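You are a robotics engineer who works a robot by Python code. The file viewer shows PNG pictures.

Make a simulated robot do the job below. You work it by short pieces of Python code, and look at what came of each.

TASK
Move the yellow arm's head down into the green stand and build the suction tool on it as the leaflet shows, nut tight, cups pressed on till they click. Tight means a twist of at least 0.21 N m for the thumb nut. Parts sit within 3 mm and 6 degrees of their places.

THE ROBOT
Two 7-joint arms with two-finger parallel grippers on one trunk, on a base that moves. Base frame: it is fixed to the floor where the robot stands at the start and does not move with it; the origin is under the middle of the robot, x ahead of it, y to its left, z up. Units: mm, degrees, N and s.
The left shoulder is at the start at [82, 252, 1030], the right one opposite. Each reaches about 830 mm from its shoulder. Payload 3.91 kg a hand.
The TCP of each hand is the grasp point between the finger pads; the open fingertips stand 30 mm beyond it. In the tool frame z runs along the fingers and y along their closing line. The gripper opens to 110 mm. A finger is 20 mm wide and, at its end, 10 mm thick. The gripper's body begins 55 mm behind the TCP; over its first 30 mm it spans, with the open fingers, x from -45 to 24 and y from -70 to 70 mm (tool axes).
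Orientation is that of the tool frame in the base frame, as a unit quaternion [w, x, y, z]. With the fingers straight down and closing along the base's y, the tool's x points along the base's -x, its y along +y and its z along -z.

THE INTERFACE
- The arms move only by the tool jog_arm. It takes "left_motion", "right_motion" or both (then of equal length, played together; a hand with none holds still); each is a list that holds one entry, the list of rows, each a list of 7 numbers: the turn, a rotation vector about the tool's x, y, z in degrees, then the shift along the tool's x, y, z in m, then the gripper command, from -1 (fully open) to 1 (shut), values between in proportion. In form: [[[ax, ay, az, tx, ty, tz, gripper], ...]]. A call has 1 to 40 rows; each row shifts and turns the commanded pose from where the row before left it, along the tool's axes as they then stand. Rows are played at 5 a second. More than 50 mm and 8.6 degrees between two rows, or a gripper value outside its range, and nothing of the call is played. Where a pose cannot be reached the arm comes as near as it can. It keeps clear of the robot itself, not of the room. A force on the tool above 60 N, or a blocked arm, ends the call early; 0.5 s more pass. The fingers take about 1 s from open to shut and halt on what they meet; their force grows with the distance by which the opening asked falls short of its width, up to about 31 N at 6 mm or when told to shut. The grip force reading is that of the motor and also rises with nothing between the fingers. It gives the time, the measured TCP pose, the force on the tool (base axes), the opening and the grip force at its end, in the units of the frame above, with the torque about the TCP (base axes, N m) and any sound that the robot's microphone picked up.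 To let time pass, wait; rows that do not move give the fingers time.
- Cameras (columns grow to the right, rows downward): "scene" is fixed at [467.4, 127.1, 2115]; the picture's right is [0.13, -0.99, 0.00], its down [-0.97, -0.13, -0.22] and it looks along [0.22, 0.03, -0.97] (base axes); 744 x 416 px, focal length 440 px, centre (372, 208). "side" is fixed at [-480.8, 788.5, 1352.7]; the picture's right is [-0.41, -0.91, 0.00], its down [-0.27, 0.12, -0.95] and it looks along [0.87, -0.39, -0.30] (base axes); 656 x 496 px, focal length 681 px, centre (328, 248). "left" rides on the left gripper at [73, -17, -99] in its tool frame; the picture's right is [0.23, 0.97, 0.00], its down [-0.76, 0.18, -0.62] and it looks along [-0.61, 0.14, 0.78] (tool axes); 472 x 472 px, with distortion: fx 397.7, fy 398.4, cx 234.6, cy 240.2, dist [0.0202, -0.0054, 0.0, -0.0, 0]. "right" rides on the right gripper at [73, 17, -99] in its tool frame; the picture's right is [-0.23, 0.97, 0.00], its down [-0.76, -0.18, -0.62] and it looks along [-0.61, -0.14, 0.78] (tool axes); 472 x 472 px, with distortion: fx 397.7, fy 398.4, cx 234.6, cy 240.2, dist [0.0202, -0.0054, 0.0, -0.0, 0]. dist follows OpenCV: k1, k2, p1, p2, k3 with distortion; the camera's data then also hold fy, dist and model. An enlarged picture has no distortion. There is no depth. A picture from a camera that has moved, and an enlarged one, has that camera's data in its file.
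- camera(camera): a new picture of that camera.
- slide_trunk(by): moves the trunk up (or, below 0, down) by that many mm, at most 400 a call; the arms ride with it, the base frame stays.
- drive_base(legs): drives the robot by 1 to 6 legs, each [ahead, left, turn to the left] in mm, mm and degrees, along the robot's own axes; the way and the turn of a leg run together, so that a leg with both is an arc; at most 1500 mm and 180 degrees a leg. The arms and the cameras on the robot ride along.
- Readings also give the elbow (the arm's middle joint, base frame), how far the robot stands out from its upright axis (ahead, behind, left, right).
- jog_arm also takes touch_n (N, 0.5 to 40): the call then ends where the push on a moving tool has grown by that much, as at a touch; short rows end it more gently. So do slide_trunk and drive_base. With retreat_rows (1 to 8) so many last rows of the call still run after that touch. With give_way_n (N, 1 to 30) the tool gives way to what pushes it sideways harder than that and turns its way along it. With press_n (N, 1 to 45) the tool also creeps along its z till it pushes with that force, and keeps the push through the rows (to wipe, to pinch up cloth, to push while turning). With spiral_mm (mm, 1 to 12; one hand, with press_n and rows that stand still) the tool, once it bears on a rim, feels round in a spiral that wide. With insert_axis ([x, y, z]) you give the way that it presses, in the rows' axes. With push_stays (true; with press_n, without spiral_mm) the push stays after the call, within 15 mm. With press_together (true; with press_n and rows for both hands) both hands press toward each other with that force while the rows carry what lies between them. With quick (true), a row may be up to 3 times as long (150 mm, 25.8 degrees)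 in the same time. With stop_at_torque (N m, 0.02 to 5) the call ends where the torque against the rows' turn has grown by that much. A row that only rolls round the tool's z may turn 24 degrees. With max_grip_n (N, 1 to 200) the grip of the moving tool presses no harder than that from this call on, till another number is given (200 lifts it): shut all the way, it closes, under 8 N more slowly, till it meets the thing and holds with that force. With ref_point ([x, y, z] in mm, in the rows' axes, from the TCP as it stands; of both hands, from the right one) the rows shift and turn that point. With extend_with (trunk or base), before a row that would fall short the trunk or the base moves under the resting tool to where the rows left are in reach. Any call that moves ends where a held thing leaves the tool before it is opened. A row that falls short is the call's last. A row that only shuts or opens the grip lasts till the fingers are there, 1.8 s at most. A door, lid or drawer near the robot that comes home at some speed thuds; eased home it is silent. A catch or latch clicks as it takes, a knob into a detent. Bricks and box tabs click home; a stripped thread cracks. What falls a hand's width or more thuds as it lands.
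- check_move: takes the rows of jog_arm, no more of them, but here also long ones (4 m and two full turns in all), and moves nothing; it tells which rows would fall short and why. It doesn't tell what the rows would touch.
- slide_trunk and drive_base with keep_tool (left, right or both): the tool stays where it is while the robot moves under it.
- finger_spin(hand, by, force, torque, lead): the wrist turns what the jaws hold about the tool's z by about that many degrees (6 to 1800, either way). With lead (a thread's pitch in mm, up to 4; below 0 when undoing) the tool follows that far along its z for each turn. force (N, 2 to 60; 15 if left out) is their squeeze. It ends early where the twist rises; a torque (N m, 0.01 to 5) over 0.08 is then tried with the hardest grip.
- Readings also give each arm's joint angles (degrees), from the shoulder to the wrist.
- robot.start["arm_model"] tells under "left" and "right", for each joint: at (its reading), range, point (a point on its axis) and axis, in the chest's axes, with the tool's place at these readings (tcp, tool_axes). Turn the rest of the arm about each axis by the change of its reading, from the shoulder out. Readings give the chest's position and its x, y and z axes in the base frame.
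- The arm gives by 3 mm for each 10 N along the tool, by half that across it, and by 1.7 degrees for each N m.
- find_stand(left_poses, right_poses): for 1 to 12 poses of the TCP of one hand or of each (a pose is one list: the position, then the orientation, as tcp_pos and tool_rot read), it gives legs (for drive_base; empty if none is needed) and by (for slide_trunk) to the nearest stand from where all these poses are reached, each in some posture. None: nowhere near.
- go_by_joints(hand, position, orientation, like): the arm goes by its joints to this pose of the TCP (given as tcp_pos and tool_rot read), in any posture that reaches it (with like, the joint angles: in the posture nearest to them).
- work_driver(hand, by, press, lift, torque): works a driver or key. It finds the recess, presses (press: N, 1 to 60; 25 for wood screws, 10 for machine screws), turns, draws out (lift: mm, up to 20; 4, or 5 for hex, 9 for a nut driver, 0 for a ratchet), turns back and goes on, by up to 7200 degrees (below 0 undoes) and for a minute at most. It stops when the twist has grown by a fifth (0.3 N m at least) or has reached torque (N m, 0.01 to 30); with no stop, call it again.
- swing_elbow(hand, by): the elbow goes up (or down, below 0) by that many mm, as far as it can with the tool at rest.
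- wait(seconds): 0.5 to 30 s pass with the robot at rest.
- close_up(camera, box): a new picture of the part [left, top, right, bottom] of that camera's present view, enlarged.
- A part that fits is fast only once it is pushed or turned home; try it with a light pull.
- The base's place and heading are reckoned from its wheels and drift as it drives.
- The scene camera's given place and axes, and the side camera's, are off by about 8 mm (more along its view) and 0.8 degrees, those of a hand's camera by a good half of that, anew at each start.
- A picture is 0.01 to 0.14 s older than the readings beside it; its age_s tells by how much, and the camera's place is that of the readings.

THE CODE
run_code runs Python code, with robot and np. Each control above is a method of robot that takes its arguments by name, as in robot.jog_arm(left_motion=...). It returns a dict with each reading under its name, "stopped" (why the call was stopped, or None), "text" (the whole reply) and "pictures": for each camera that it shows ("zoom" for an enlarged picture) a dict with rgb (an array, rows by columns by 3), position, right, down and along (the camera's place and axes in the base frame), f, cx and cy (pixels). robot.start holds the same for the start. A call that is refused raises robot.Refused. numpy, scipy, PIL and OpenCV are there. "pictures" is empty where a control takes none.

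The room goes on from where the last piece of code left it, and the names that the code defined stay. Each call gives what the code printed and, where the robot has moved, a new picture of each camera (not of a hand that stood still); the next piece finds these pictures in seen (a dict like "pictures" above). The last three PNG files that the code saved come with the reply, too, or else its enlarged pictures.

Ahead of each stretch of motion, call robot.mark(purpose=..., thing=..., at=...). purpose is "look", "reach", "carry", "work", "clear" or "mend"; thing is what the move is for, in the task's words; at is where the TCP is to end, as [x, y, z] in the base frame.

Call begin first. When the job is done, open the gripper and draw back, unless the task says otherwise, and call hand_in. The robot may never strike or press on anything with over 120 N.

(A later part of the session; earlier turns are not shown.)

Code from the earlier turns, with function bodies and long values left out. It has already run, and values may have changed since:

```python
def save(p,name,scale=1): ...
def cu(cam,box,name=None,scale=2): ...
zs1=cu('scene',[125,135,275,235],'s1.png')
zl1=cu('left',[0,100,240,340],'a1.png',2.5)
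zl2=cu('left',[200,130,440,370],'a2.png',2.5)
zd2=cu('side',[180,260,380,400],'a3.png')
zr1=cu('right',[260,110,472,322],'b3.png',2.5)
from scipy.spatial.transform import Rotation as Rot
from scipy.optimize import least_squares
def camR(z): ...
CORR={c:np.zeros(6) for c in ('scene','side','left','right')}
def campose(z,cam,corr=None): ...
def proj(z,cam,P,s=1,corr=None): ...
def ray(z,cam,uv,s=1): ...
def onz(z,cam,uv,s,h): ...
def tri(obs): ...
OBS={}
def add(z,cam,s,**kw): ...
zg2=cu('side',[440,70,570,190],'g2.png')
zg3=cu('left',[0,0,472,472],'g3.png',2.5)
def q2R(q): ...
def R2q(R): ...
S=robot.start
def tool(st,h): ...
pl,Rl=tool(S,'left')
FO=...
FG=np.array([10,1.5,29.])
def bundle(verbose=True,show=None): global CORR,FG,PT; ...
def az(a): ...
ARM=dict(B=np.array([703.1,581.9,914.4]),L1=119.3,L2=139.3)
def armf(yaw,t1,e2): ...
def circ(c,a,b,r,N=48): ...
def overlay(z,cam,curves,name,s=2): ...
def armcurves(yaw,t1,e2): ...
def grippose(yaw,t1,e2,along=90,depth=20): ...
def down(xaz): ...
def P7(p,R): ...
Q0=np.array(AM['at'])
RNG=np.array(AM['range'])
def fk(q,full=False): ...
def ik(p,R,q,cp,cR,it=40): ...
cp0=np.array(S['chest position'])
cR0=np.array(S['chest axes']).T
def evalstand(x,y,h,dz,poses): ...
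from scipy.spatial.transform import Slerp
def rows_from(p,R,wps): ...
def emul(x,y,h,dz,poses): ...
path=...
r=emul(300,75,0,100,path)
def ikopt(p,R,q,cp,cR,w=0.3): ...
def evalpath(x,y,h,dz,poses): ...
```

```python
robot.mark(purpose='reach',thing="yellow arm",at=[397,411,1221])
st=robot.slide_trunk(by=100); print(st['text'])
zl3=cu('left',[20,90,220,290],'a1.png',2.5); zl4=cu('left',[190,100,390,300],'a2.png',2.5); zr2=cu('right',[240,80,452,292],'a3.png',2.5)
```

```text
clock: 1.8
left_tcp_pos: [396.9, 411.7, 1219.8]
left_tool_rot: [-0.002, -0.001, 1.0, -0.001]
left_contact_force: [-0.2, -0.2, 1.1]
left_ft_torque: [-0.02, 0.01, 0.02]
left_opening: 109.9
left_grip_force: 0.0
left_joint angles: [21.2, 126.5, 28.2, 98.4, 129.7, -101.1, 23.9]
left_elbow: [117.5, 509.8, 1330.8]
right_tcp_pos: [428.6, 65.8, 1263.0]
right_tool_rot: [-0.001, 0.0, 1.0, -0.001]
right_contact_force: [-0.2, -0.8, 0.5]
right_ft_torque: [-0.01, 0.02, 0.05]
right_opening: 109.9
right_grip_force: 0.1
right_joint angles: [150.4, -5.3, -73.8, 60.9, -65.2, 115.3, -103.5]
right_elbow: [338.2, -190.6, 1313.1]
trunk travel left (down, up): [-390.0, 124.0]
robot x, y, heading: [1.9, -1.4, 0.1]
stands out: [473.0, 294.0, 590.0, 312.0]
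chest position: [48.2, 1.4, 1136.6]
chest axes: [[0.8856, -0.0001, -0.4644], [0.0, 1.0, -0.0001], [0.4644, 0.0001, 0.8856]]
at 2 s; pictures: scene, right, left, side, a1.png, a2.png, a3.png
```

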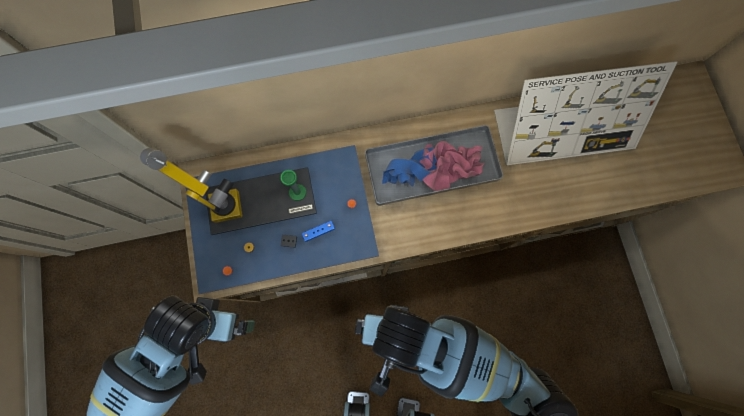

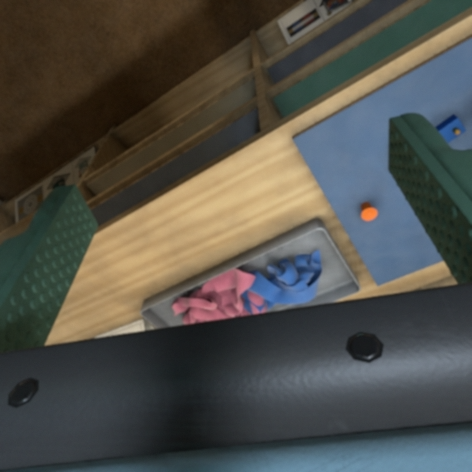

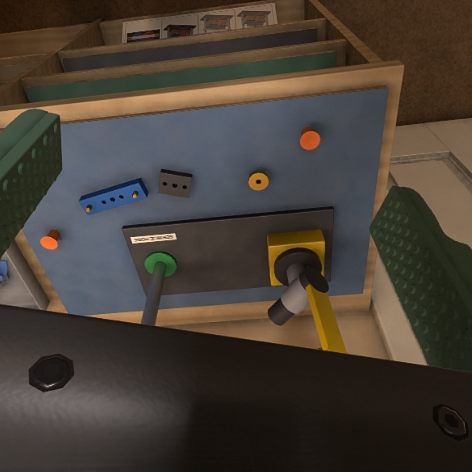

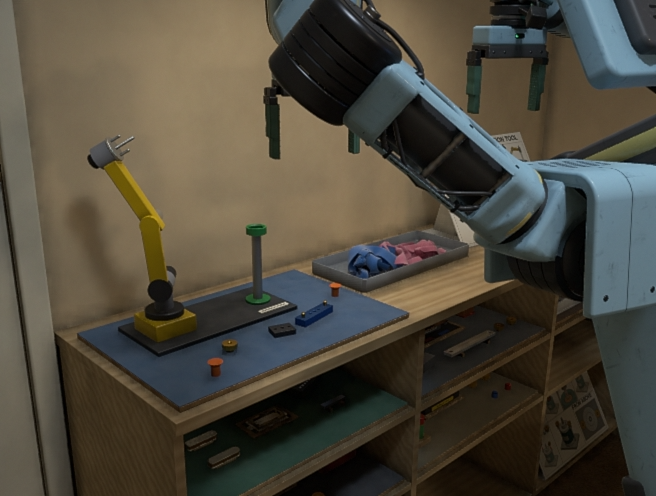

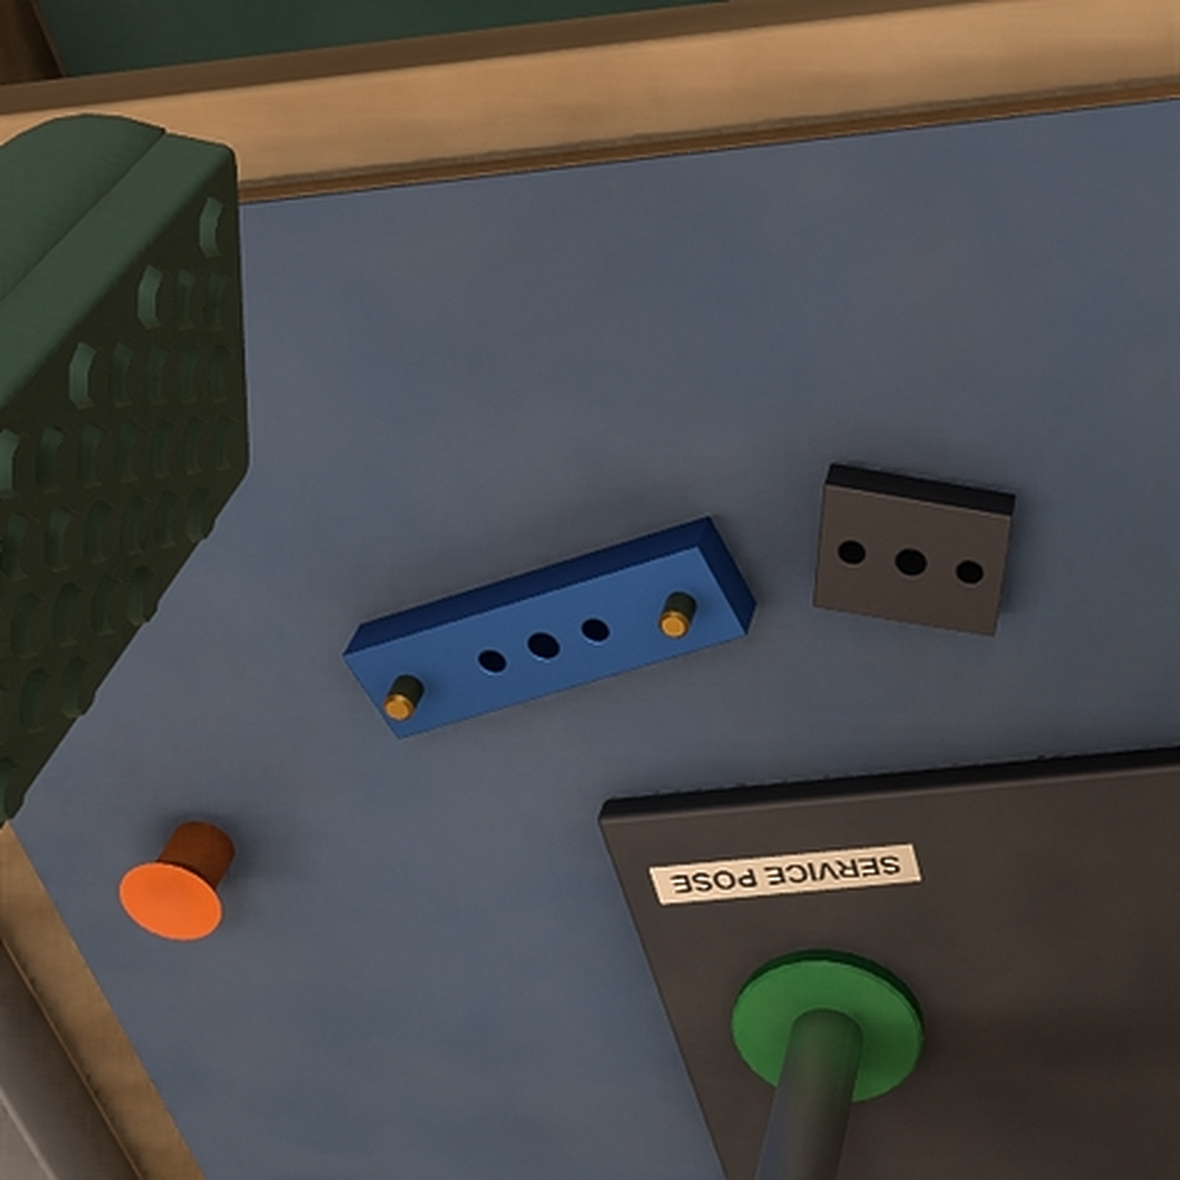

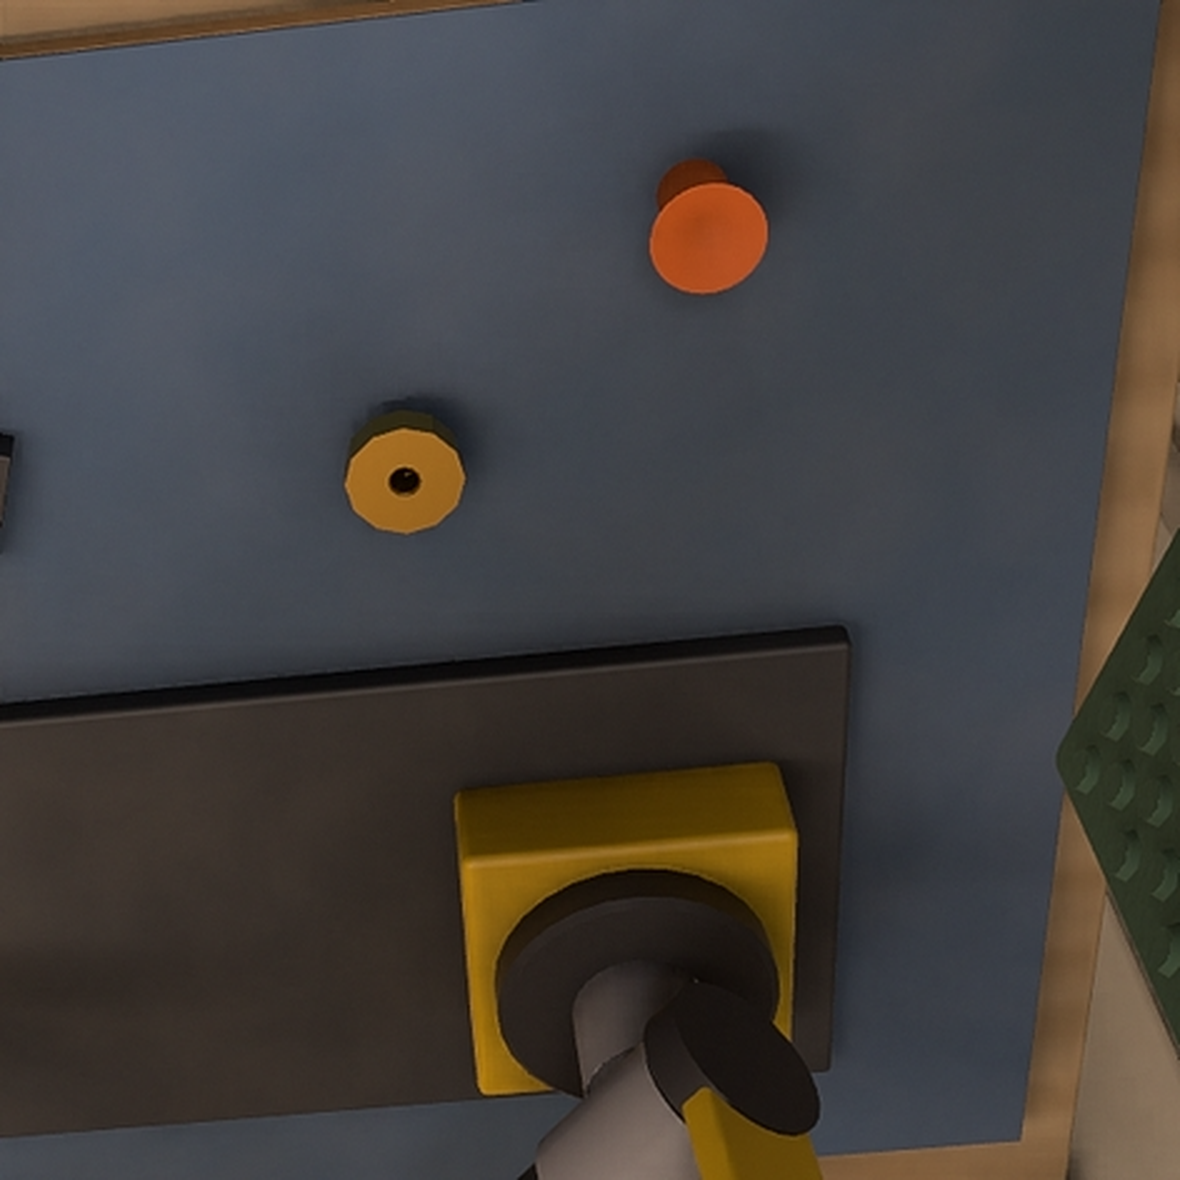

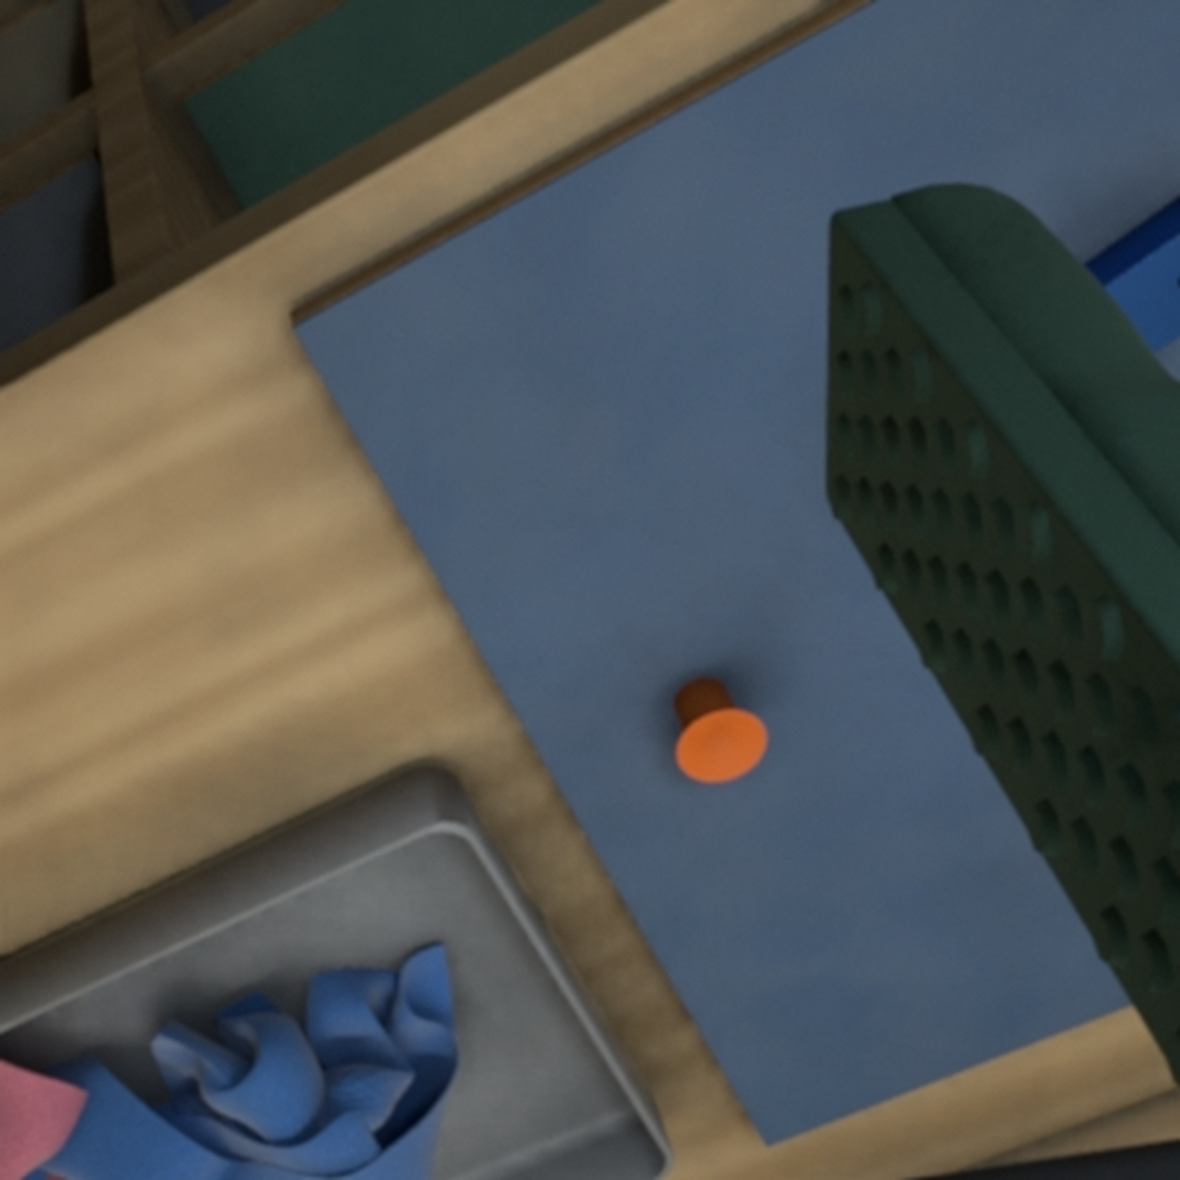

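```python
add(zl3,'left',2.5,pR=(851.5,552),pC=(910.5,562),pL=(969.5,572),bR=(492,661),bC=(543.5,645.5),bL=(595,630),nR=(397.5,708),nL=(673.5,626),cupR=(170.5,900.5),lNR=(649,868),lFL=(921,881))
add(zl4,'left',2.5,nut=(405,481),cupL=(708.5,238),matFL=(1021,1139),yNL=(799,832),yNR=(463,862))
add(zr2,'right',2.5,cupR=(721.5,745.5),matNR=(294,327),matFR=(769,1146)); add(zd2,'side',2,matFR=(749,97))
for k in ('lFR','lNL','bpNL','bpNR'): OBS.pop(k)
GRP=[('cupL','cupR'),('pL','pC','pR'),('bL','bC','bR'),('nL','nR'),('lFL','lNR'),('matNR','matFL','matNL','matFR'),('yFL','yNL','yNR')]
bundle()
pl,Rl=tool(st,'left')
for s_ in [(225,0,0,0),(240,0,0,0),(255,0,0,0)]: print(s_, emul(*s_,path)['text'][:230])
zg4=cu('side',[250,80,370,170],'g1.png')
print([ (x,y,proj(zg4,'side',pl+Rl@np.array([x*FG[0],y*(55+FG[1]),FG[2]]),2).round().tolist()) for y in(-1,1) for x in(1,-1)])
```

```text
cost 36.14005274817503 248 [ 9.75  0.65 29.7 ] [-0.39 -0.18  0.04 -0.22  0.24  0.1  -0.12  0.7  -0.35 -0.02  0.41 -0.02 -1.19  0.42  0.17  0.35  0.66  0.11]
scene [ 6.49  3.82  0.77 -0.18  0.54  0.04]
side [ 5.16 -1.01  7.75 -0.19 -0.03 -0.65]
left [ 2.12 -0.28 11.6   0.41 -0.48 -0.11]
right [-0.42  0.93  0.38  0.15 -0.01  0.17]
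nut [589.94 489.21 829.89] [0.9, 0.8, 1.0, 0.8]
cupL [514.34 535.09 837.71] [1.4, 0.8, 0.6, 0.8]
cupR [759.59 207.77 837.94] [2.3, 0.8, 1.7, 1.3, 0.5, 1.9]
pC [625.17 378.13 824.9 ] [0.4, 0.2, 0.1, 0.4]
pL [624.69 392.07 824.9 ] [0.3, 0.4, 0.6, 0.4]
pR [625.73 364.23 824.95] [0.4, 0.3, 0.4, 0.6]
bC [665.62 295.71 829.33] [0.3, 0.4, 1.0, 0.6]
bL [658.33 307.51 829.35] [0.4, 0.2, 0.9, 0.6]
bR [672.93 283.81 829.33] [0.4, 0.7, 1.2, 0.5]
nL [646.46 327.15 838.79] [0.2, 0.6, 0.1, 0.7]
nR [685.02 264.36 838.8 ] [0.4, 0.3, 1.0, 0.6]
lFL [719.73 393.74 824.3 ] [0.4, 0.4, 0.3, 0.3]
lNR [731.55 324.08 824.4 ] [0.9, 0.2, 1.0, 1.5]
stand [774.52 376.2  982.  ] [0.5, 0.6]
matNR [617.38 107.77 812.09] [1.2, 1.6, 1.0]
foot [774.42 376.13 828.55] [0.6, 0.7]
matFL [772.7  729.23 812.05] [2.9, 2.2, 1.0]
studtip [ 714.72  608.71 1179.04] [0.1, 0.1]
studbase [ 725.81  638.59 1160.85] [1.5, 2.1]
pin1tip [ 722.66  630.47 1181.78] [0.2, 0.2]
pin2tip [ 717.97  617.2  1157.69] [0.5, 0.7]
sh [673.15 589.32 912.7 ] [3.4, 8.5, 1.3]
yFL [727.07 630.74 854.42] [0.9, 0.8]
yNL [649.04 603.41 854.57] [1.6, 3.0, 1.1, 3.2]
yNR [677.12 526.46 854.57] [1.1, 3.0, 1.6, 1.8]
el [ 678.19  599.9  1030.76] [0.4, 0.6]
matNL [438.95 611.46 812.19] [1.5, 1.1]
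matFR [956.32 225.22 812.27] [0.7, 1.9]
(225, 0, 0, 0) every row is in reach
(240, 0, 0, 0) every row is in reach
(255, 0, 0, 0) every row is in reach
[(1, -1, [1125.0, 795.0]), (-1, -1, [1060.0, 773.0]), (1, 1, [317.0, 850.0]), (-1, 1, [264.0, 825.0])]
at 2 s; pictures: scene, side, g1.png
```

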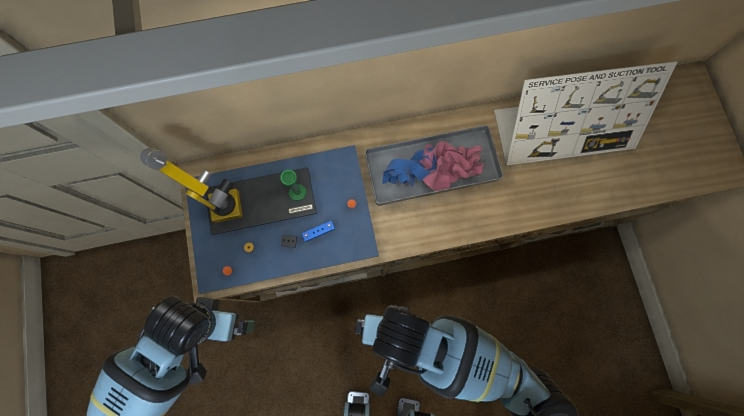

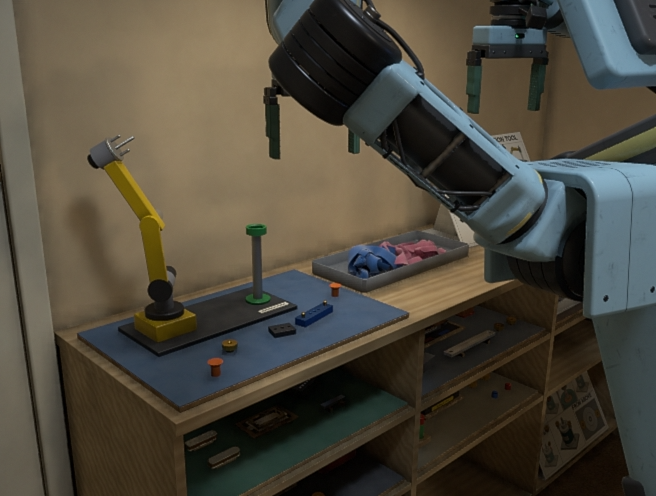

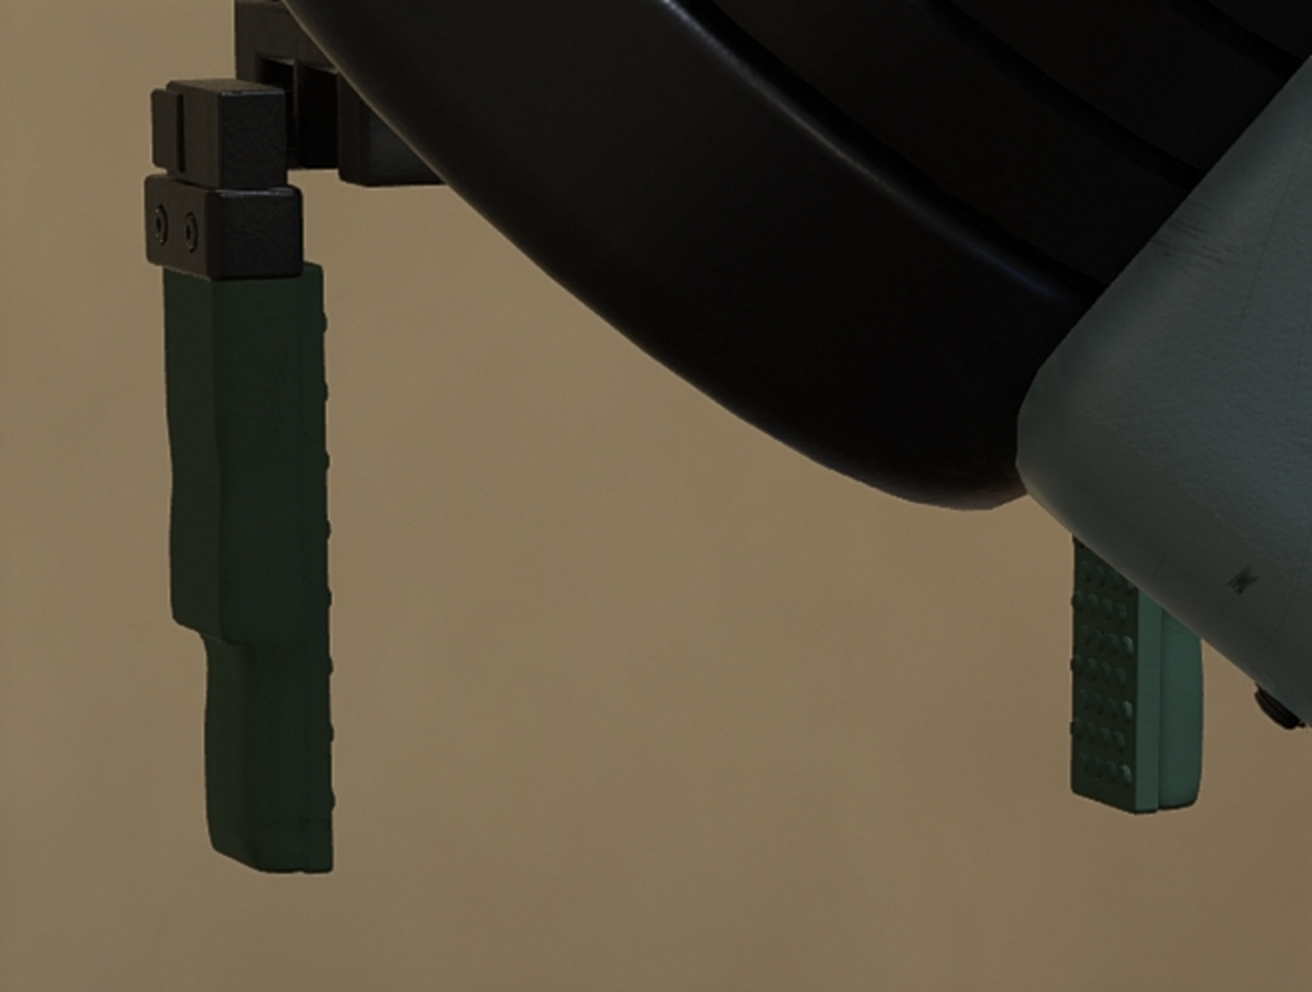

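```python
FO+=[(zg4,'side',2,pl,Rl,109.9,1,-1,(1137,815)),(zg4,'side',2,pl,Rl,109.9,-1,-1,(1070,793)),(zg4,'side',2,pl,Rl,109.9,1,1,(333,872))]
robot.mark(purpose='reach',thing="yellow arm",at=[637,412,1220])
st=robot.drive_base(legs=[[240,0,0]]); print(st['text'])
pl,Rl=tool(st,'left')
zl5=cu('left',[0,0,280,280],'a1.png',2.5); zl6=cu('left',[190,0,470,280],'a2.png',2.5)
u=proj(st['pictures']['side'] if 'side' in st['pictures'] else S['pictures']['side'],'side',pl); print(u)
```

```text
clock: 4.0
left_tcp_pos: [641.6, 412.8, 1220.6]
left_tool_rot: [0.0, -0.002, 1.0, -0.001]
left_contact_force: [0.8, 0.1, -0.3]
left_ft_torque: [0.0, 0.03, 0.01]
left_opening: 109.9
left_grip_force: 0.0
left_joint angles: [21.4, 126.5, 28.3, 98.3, 129.7, -101.1, 23.9]
left_elbow: [358.7, 511.3, 1334.4]
right_tcp_pos: [672.3, 65.9, 1264.4]
right_tool_rot: [0.0, -0.001, 1.0, -0.001]
right_contact_force: [1.1, 0.2, 0.0]
right_ft_torque: [-0.01, 0.02, -0.01]
right_opening: 109.9
right_grip_force: 0.1
right_joint angles: [150.5, -5.3, -73.8, 60.9, -65.2, 115.3, -103.5]
right_elbow: [579.3, -194.3, 1312.8]
trunk travel left (down, up): [-391.0, 124.0]
robot x, y, heading: [245.6, -0.4, 0.1]
stands out: [473.0, 294.0, 590.0, 312.0]
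chest position: [292.6, -1.2, 1136.7]
chest axes: [[0.8855, 0.001, -0.4647], [-0.0011, 1.0, 0.0], [0.4647, 0.0005, 0.8855]]
[257.38 112.92]
at 4 s; pictures: scene, right, left, side, a1.png, a2.png
```

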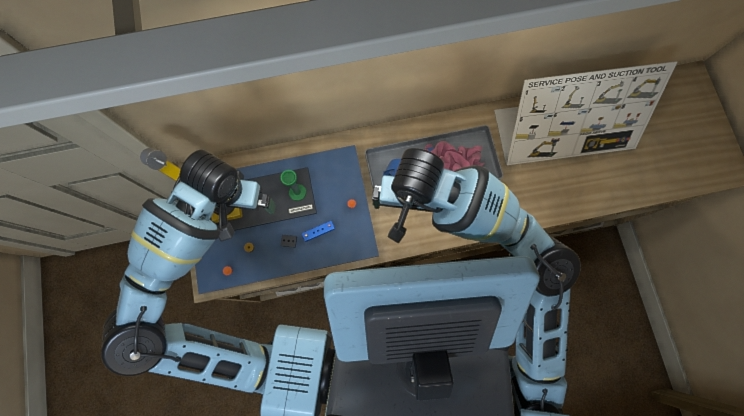

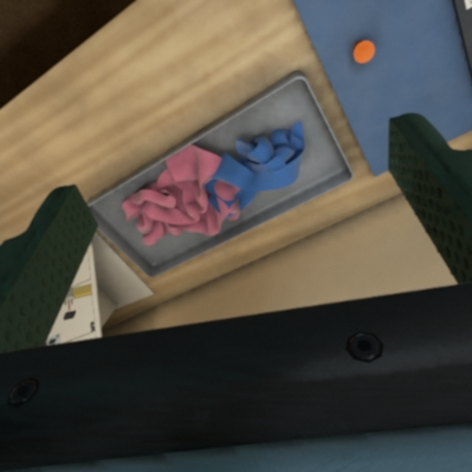

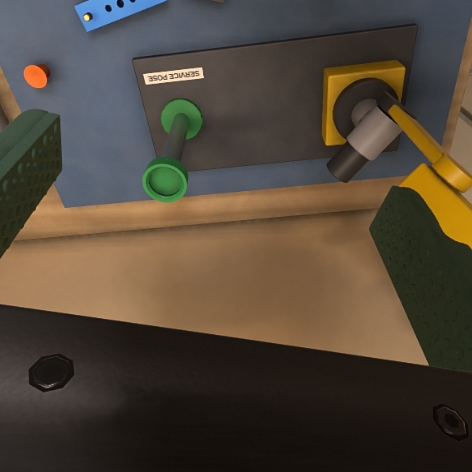

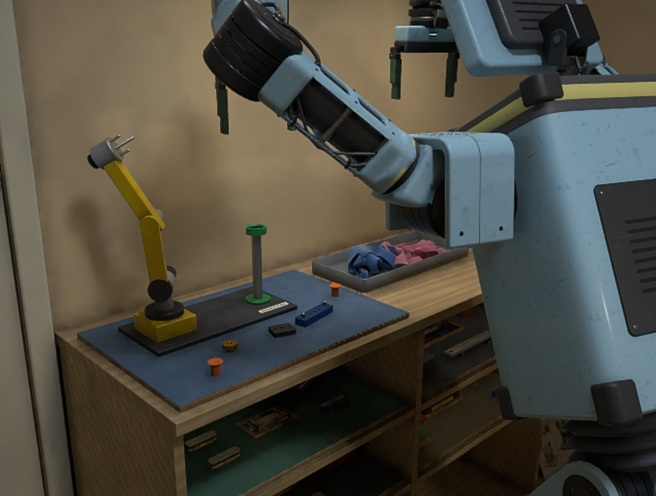

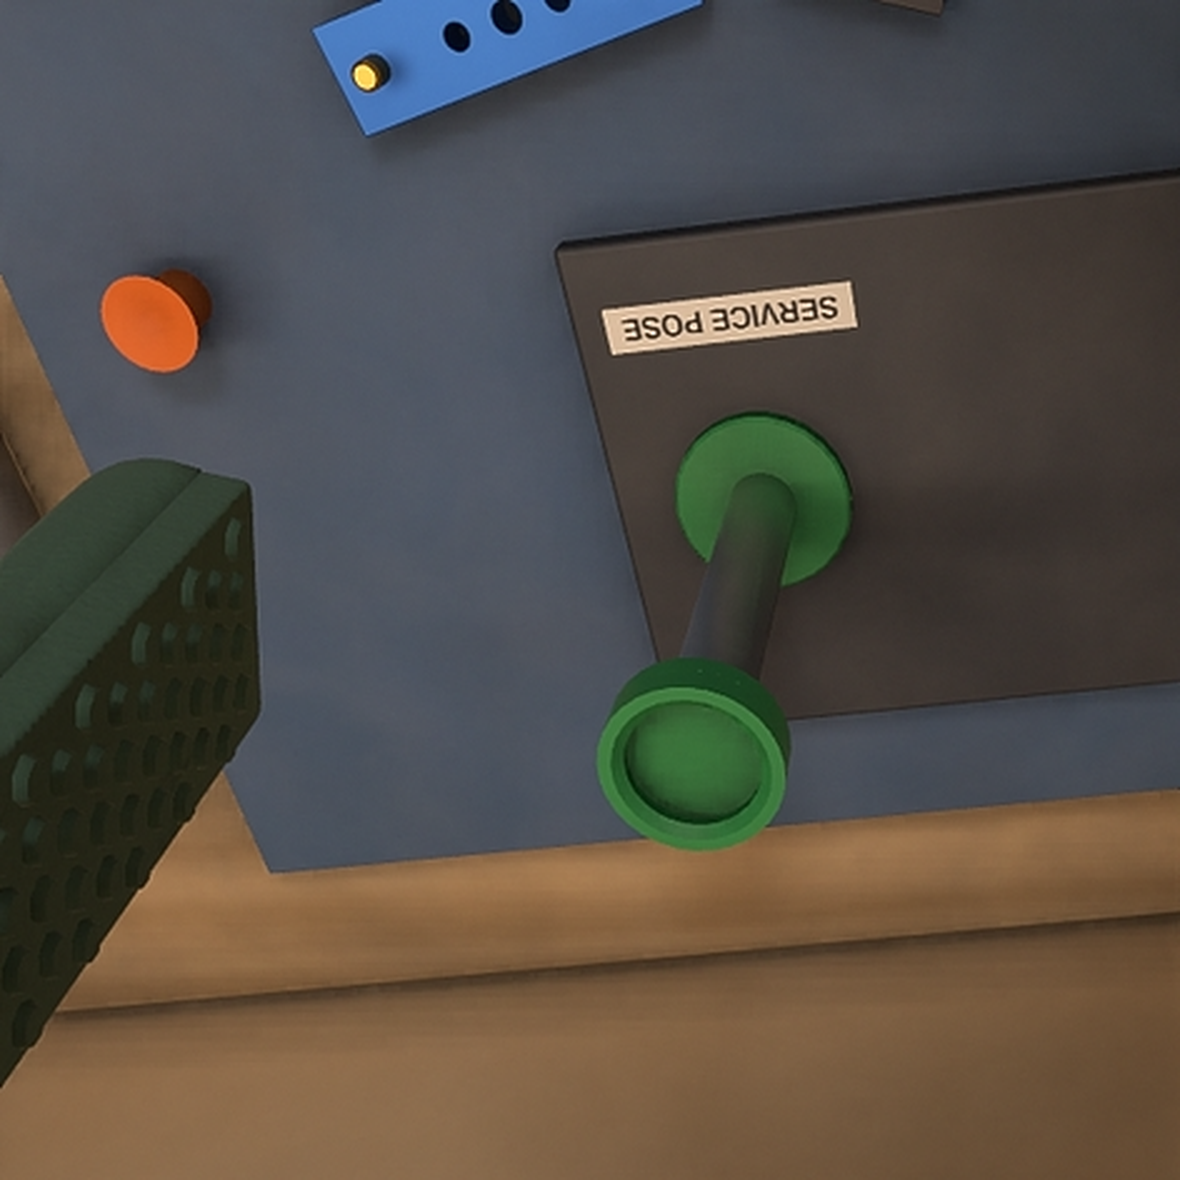

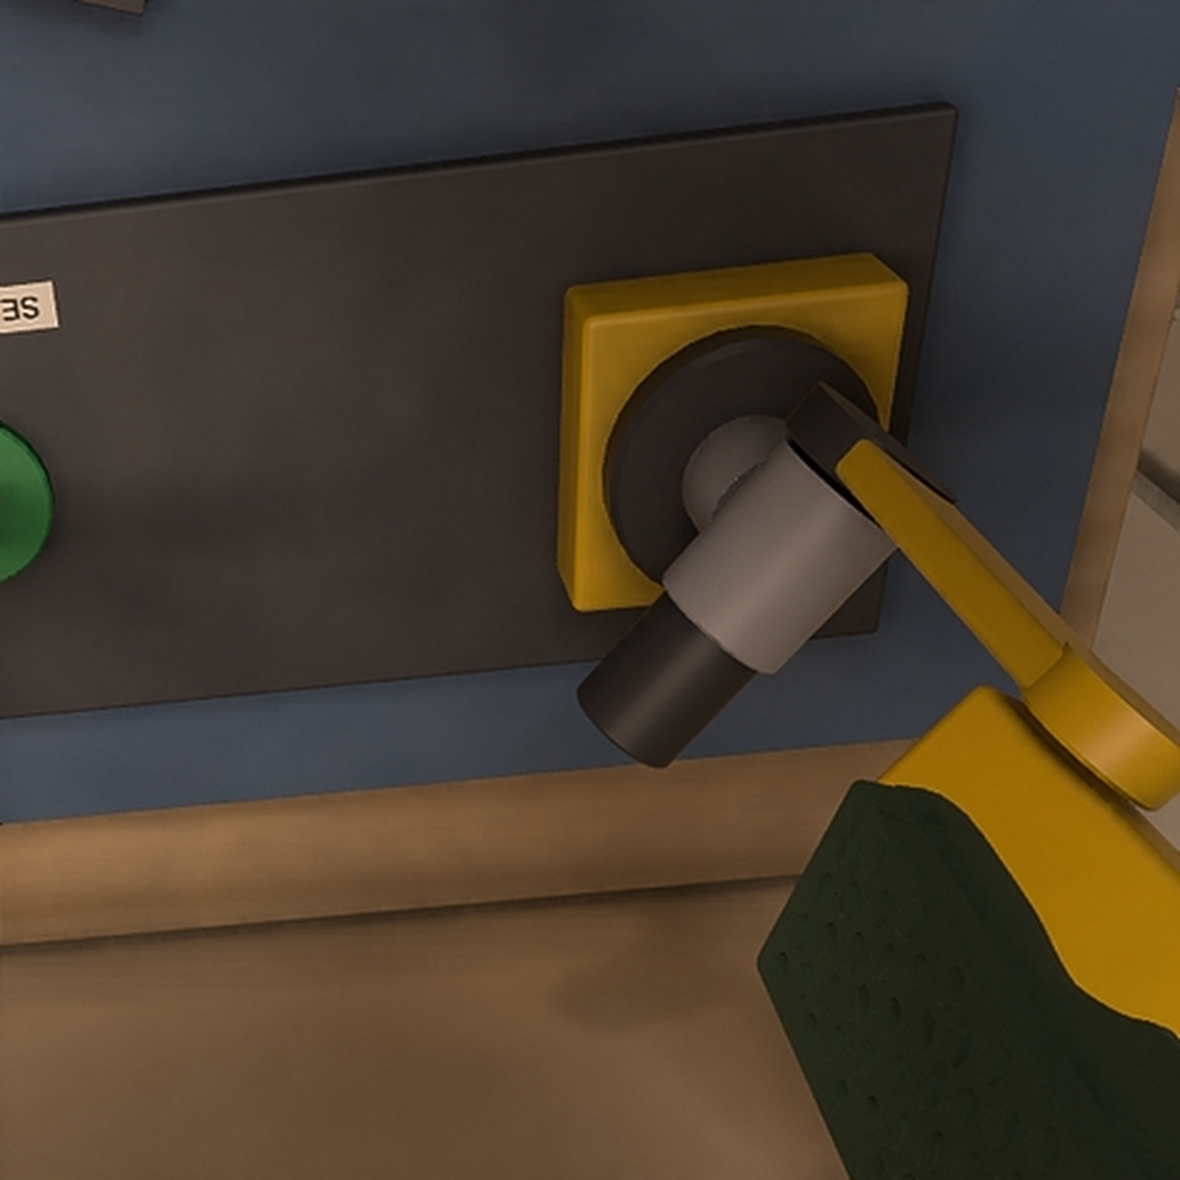

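```python
add(zl5,'left',2.5,bR=(457,37),bC=(507,17),nR=(366,76),cupR=(150,324),lNR=(602,310),lFL=(858,328),stand=(692,768),foot=(764,500.5),matFR=(270,872))
add(zl6,'left',2.5,yNL=(910,281),yNR=(581,319),yFR=(574,612)); add(zs1,'scene',2,yFR=(1046,446))
for z in (zl1,zl2,zl3,zl4,zr1,zr2,zg3,zg2,zg4): z['pre']=True
GRP[-1]=('yFL','yNL','yNR','yFR')
from scipy.sparse import lil_matrix
NU={}; ODO=np.zeros(3)
def key(z): return tuple(np.round(z['position'],1))
def rv(v):
    return Rot.from_rotvec(np.radians(v)).as_matrix()
def odo(p,R,o):
    Rz=rv([0,0,o[2]]); return Rz@p+[o[0],o[1],0],Rz@R
def campose(z,cam,corr=None,nu=None,o=None,local=False):
    if '_R' not in z: z['_R']=camR(z)
    c=(corr or CORR)[cam]; R=z['_R']; p=np.array(z['position'],float)
    if cam in('left','right') and not local:
        c=c+(NU if nu is None else nu).get(key(z),0)
        if z.get('pre'): p,R=odo(p,R,ODO if o is None else o)
    return p+R@c[:3],R@rv(c[3:])
def pj(z,pR,P,s):
    q=(P-pR[0])@pR[1]; return np.array([z['f']*q[0]/q[2]+z['cx'],z['f']*q[1]/q[2]+z['cy']])*s
def bundle(verbose=True,show=None):
    global CORR,PT,FG,NU,ODO
    names=[k for k in OBS if len(OBS[k])>1]; cams=list(CORR)
    pics={id(z):(z,c) for k in names for z,c,_,_ in OBS[k]}
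    keys=sorted({key(z) for z,c in pics.values() if c in('left','right')})
    x0=np.concatenate([CORR[c] for c in cams]+[tri(OBS[k]) for k in names]+[NU.get(k,np.zeros(6)) for k in keys]+[ODO,FG]); n0=24+3*len(names)
    def un(x): return {c:x[6*i:6*i+6] for i,c in enumerate(cams)},{k:x[24+3*i:27+3*i] for i,k in enumerate(names)},{k:x[n0+6*i:n0+6*i+6] for i,k in enumerate(keys)},x[-6:-3],x[-3:]
    def res(x):
        C,P,N,o,g=un(x); r=[]; cp={i:campose(z,c,C,N,o) for i,(z,c) in pics.items()}
        for c in cams: r+=list(C[c]/(np.array([7,7,12,.6,.6,.6]) if c in('scene','side') else np.array([3,3,7,.35,.35,.35])))
        for k in keys: r+=list(N[k]/[.6,.6,.6,.1,.1,.1])
        r+=list(o/[5,5,.5])
        for k in names:
            for z,cam,uv,s in OBS[k]: r+=list((pj(z,cp[id(z)],P[k],s)-uv)/(z.get('sig',1.0)*(4 if k in('sh','el') else 2.5 if k[0]=='y' else 1)))
        for grp in GRP:
            zz=np.array([P[k][2] for k in grp]); r+=list((zz-zz.mean())/0.2)
        r+=list((P['stand']-P['foot'])[:2]/0.3); r+=list((g-[10,1,30])/[.5,1.,1.])
        for z,cam,s,p,R,op,sx,sy,uv in FO:
            if cam=='side' and z.get('pre'): p,R=odo(p,R,o)
            r+=list((pj(z,campose(z,cam,C,local=True),p+R@np.array([sx*g[0],sy*(op/2+g[1]),g[2]]),s)-uv)/(10 if cam=='side' else 4))
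        return np.array(r)
    s=least_squares(res,x0,loss='soft_l1',f_scale=2,max_nfev=25,x_scale='jac'); CORR,PT,NU,ODO,FG=un(s.x)
    if verbose:
        print('cost',s.cost,len(s.fun),'FG',FG,'odo',ODO, s.fun[-2*len(FO):])
        for c in cams: print(c,CORR[c])
        for k in keys: print(np.array(k),NU[k])
        for k in (show or names): print(k,PT[k],[np.round(np.linalg.norm(proj(z,cam,PT[k],s_)-uv),1).item() for z,cam,uv,s_ in OBS[k]])
import time; t=time.time(); bundle(); print(time.time()-t)
```

```text
cost 27.49545366095003 314 FG [ 9.76  1.31 29.89] odo [-1.17 -1.37 -0.  ] [-0.21  0.55  0.19 -0.1   0.08 -0.34 -0.08 -0.37 -0.28 -0.42  0.23  0.5  -0.27  0.4   0.17  0.37 -0.04  0.53  0.01 -0.46  0.22 -0.55 -0.71 -0.31]
scene [ 5.7   9.14 -4.83  0.02  0.55  0.17]
side [ 6.74 -4.26  0.35 -0.33 -0.11 -0.51]
left [ 0.7  -0.6   9.96  0.19 -0.    0.14]
right [ 0.53  0.3   2.13  0.07  0.17 -0.05]
[ 324.1  395.2 1220.7] [ 0.12 -0.11  0.15  0.02  0.02 -0.04]
[ 325.3  396.  1317.7] [-0.13 -0.04  0.08  0.03 -0.07  0.03]
[ 354.    82.6 1264.7] [ 0.15  0.12  0.25 -0.01 -0.01  0.01]
[ 356.9   82.5 1362.3] [-0.01 -0.16 -0.2   0.03  0.02 -0.01]
[ 568.5  396.  1318. ] [ 0.09  0.36 -0.29 -0.05  0.04  0.06]
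nut [589.48 491.08 829.94] [0.3, 0.8, 0.9, 0.0]
cupL [513.71 537.14 837.59] [0.4, 0.7, 0.1, 0.3]
cupR [758.61 209.05 837.51] [0.5, 0.8, 0.3, 0.6, 0.2, 0.5, 0.5]
pC [624.53 379.58 824.71] [0.2, 0.3, 0.2, 0.3]
pL [624.11 393.56 824.72] [0.5, 0.5, 0.3, 0.2]
pR [625.03 365.64 824.76] [0.3, 0.2, 0.2, 0.0]
bC [664.96 296.96 828.87] [0.3, 0.2, 0.3, 0.3, 0.3]
bL [657.65 308.78 828.91] [0.5, 0.1, 0.3, 0.1]
bR [672.24 285.05 828.85] [0.3, 0.3, 0.3, 0.2, 0.3]
nL [645.76 328.38 838.47] [0.3, 0.6, 0.4, 0.4]
nR [684.15 265.59 838.41] [0.4, 0.2, 0.1, 0.2, 0.2]
lFL [719.81 395.36 823.87] [0.2, 0.5, 0.6, 0.6, 0.4]
lNR [731.33 325.5  823.92] [1.1, 0.6, 0.3, 0.7, 0.5]
stand [773.81 377.64 982.59] [1.1, 0.4, 0.3]
matNR [616.24 108.4  812.95] [0.6, 0.7, 0.4]
foot [773.67 377.63 828.36] [1.3, 0.5, 2.0]
matFL [774.15 733.45 812.93] [0.3, 0.8, 0.0]
studtip [ 713.45  610.4  1181.61] [0.2, 0.2]
studbase [ 724.74  640.43 1163.38] [1.2, 1.8]
pin1tip [ 721.46  632.23 1184.42] [0.0, 0.0]
pin2tip [ 716.82  618.98 1160.18] [0.7, 0.9]
sh [673.05 591.56 913.66] [3.3, 8.9, 1.9]
yFL [727.33 633.37 854.9 ] [0.8, 0.5]
yNL [649.15 606.   854.95] [2.2, 1.9, 0.5, 2.1, 0.6]
yNR [677.17 528.26 854.9 ] [2.2, 2.7, 1.7, 1.5, 3.8]
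el [ 677.37  601.92 1032.49] [0.6, 0.9]
matNL [437.84 613.95 812.99] [0.4, 0.3]
matFR [953.26 227.5  813.04] [0.3, 1.0, 0.5]
yFR [754.62 555.03 854.92] [1.6, 2.0]
3.3861184120178223
at 4 s; pictures: none, as the robot has not moved
```

```python
ARM['B']=np.array([702.07,580.67,913.7]); ARM['L1']=119.4; ARM['L2']=139.6
def G(o): return float(np.clip(1-2*o/110,-1,1))
CMD=dict(p=pl.copy(),R=Rl.copy(),g=-1.0)
def bez(P,t):
    P=[np.array(p,float) for p in P]
    while len(P)>1: P=[a+(b-a)*t for a,b in zip(P[:-1],P[1:])]
    return P[0]
def curve(ctrl,R1,g1=None,v=35,w=7.5,rspan=(0,1),gspan=(0,.7),nmin=3):
    p0,R0,g0=CMD['p'],CMD['R'],CMD['g']; g1=g0 if g1 is None else g1
    T=np.linspace(0,1,401); Pp=np.array([bez([p0]+list(ctrl),t) for t in T]); L=np.r_[0,np.cumsum(np.linalg.norm(np.diff(Pp,axis=0),axis=1))]+T*1e-6
    u=L/L[-1]; ang=np.degrees(Rot.from_matrix(R0.T@R1).magnitude()); ru=np.clip((u-rspan[0])/(rspan[1]-rspan[0]),0,1)
    c=np.r_[0,np.cumsum(np.maximum(np.diff(L)/v,np.diff(ru)*ang/w))]
    n=max(nmin,int(np.ceil(c[-1]))+2)
    wt=np.ones(n); 
    if n>=5: wt[[0,-1]]=.35; wt[[1,-2]]=.75
    else: wt[[0,-1]]=.5
    s=np.cumsum(wt)/wt.sum()*c[-1]; sl=Slerp([0,1],Rot.from_matrix([R0,R1])); out=[]
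    for x in s:
        t=np.interp(x,c,T); uu=np.interp(x,c,u)
        out.append((bez([p0]+list(ctrl),t),sl(np.clip(np.interp(x,c,ru),0,1)).as_matrix(),g0+(g1-g0)*np.clip((uu-gspan[0])/(gspan[1]-gspan[0]),0,1)))
    return out
def brief(r):
    print('t',r['clock'],'stopped',r['stopped'],'p',r['left_tcp_pos'],'F',r['left_contact_force'],'T',r['left_ft_torque'],'open',r['left_opening'],'gf',r['left_grip_force'],'q',r['left_joint angles'])
    skip=('clock','left_tcp','left_tool','left_contact','left_ft','left_open','left_grip','left_joint','left_elbow','right_','trunk tr','robot x','stands','chest')
    for l in r['text'].split('\n'):
        if not l.startswith(skip): print('  |',l)
def play(wps,check=True,**kw):
    global st,pl,Rl
    rows=rows_from(CMD['p'],CMD['R'],wps)
    if check:
        c=robot.check_move(left_motion=[rows])['text']
        if 'every row' not in c: raise Exception(c)
    st=robot.jog_arm(left_motion=[rows],**kw); pl,Rl=tool(st,'left'); brief(st)
    p,R,g=wps[-1]; print('  err',pl-p,np.degrees(Rot.from_matrix(Rl@R.T).as_rotvec()))
    CMD.update(p=pl.copy(),R=Rl.copy(),g=g); return st
p1,R1=grippose(69.4,5.4,60.4,95,70)
w=curve([grippose(69.4,5.4,60.4,95,170)[0],p1],R1,G(56),rspan=(0,.8)); print(len(w))
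robot.mark(purpose='reach',thing="yellow arm",at=p1.tolist())
play(w)
zl7=cu('left',[60,60,400,400]); overlay(zl7,'left',armcurves(69.4,5.4,60.4),'a1.png',2.5)
```

```text
15
t 7.5 stopped None p [699.7, 577.5, 1150.5] F [0.5, -0.6, 0.1] T [0.01, -0.06, 0.01] open 56.0 gf 0.0 q [22.2, 126.3, 3.4, 115.8, 61.8, -84.0, 106.5]
  | left joints allow a turn about the tool's z of: [280.0, -70.0]
  err [-1.42 -0.64  0.75] [-0.23  0.18  0.12]
at 7 s; pictures: scene, left, side, a1.png
```

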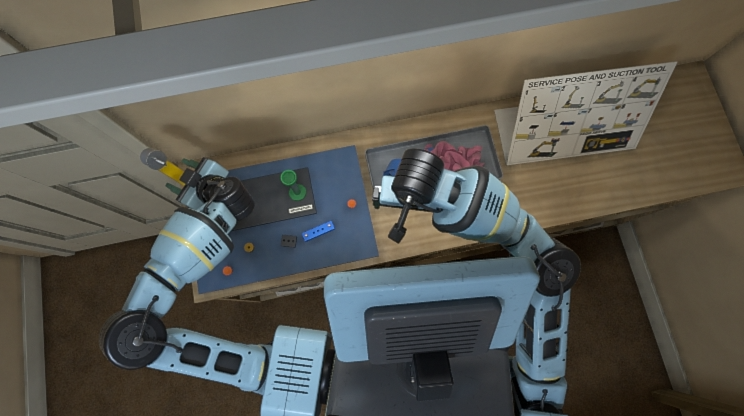

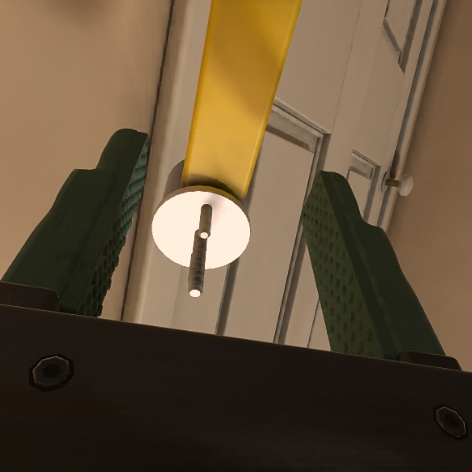

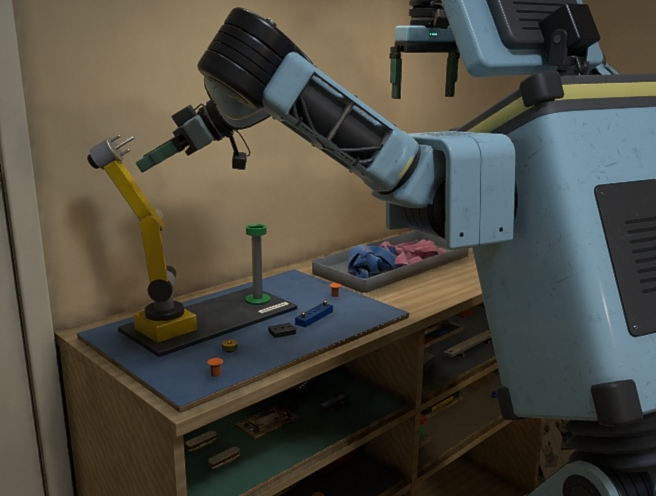

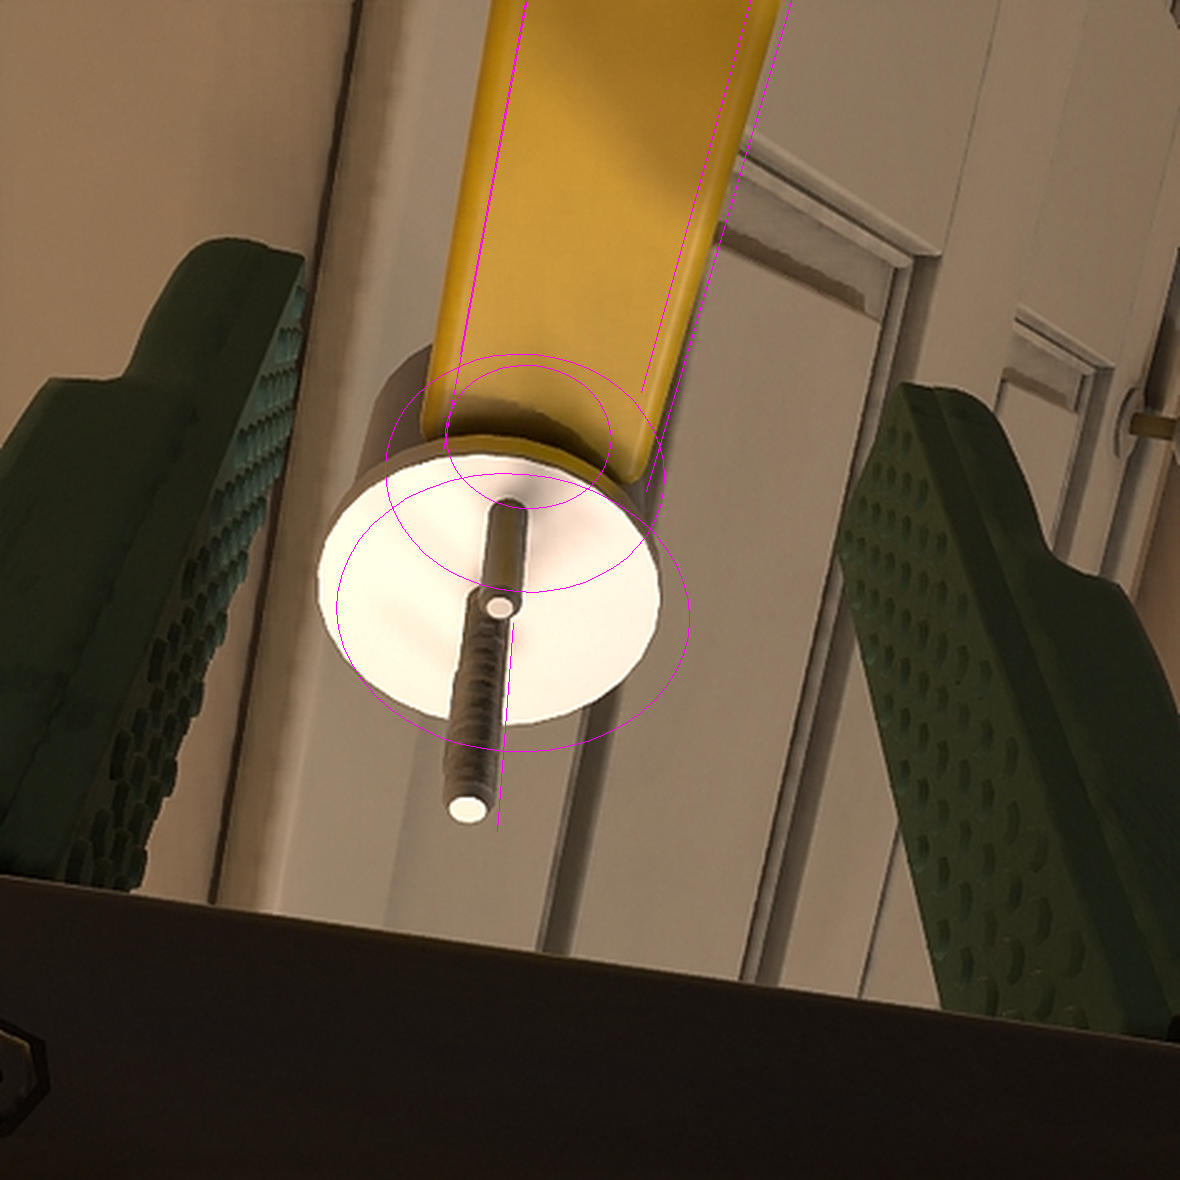

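```python
def fingercurves(p,R,o):
    C=[]
    for s in(-1,1):
        y=s*(o/2+FG[1]); C.append([p+R@np.array(v) for v in([10,y,-30],[10,y,30],[-10,y,30],[-10,y,-30])])
    return C
def around(cam,P,half,name=None,curves=None,s=2):
    z0=robot.camera(camera=cam)['pictures'][cam]; u=proj(z0,cam,np.array(P,float)); H,W=z0['rgb'].shape[:2]
    hx=half*W/H; u=np.clip(u,[hx,half],[W-hx,H-half])
    z=cu(cam,[float(v) for v in(u[0]-hx,u[1]-half,u[0]+hx,u[1]+half)])
    if name: overlay(z,cam,curves or [],name,2.5 if cam in('left','right') else 2)
    return z
C=fingercurves(pl,Rl,56)
za=around('side',pl+Rl[:,2]*30,42,'a1.png',C); zb=around('scene',pl+Rl[:,2]*30,35,'a2.png',C); overlay(zl7,'left',C,'a3.png',2.5)
```

```text
at 7 s; pictures: a1.png, a2.png, a3.png
```

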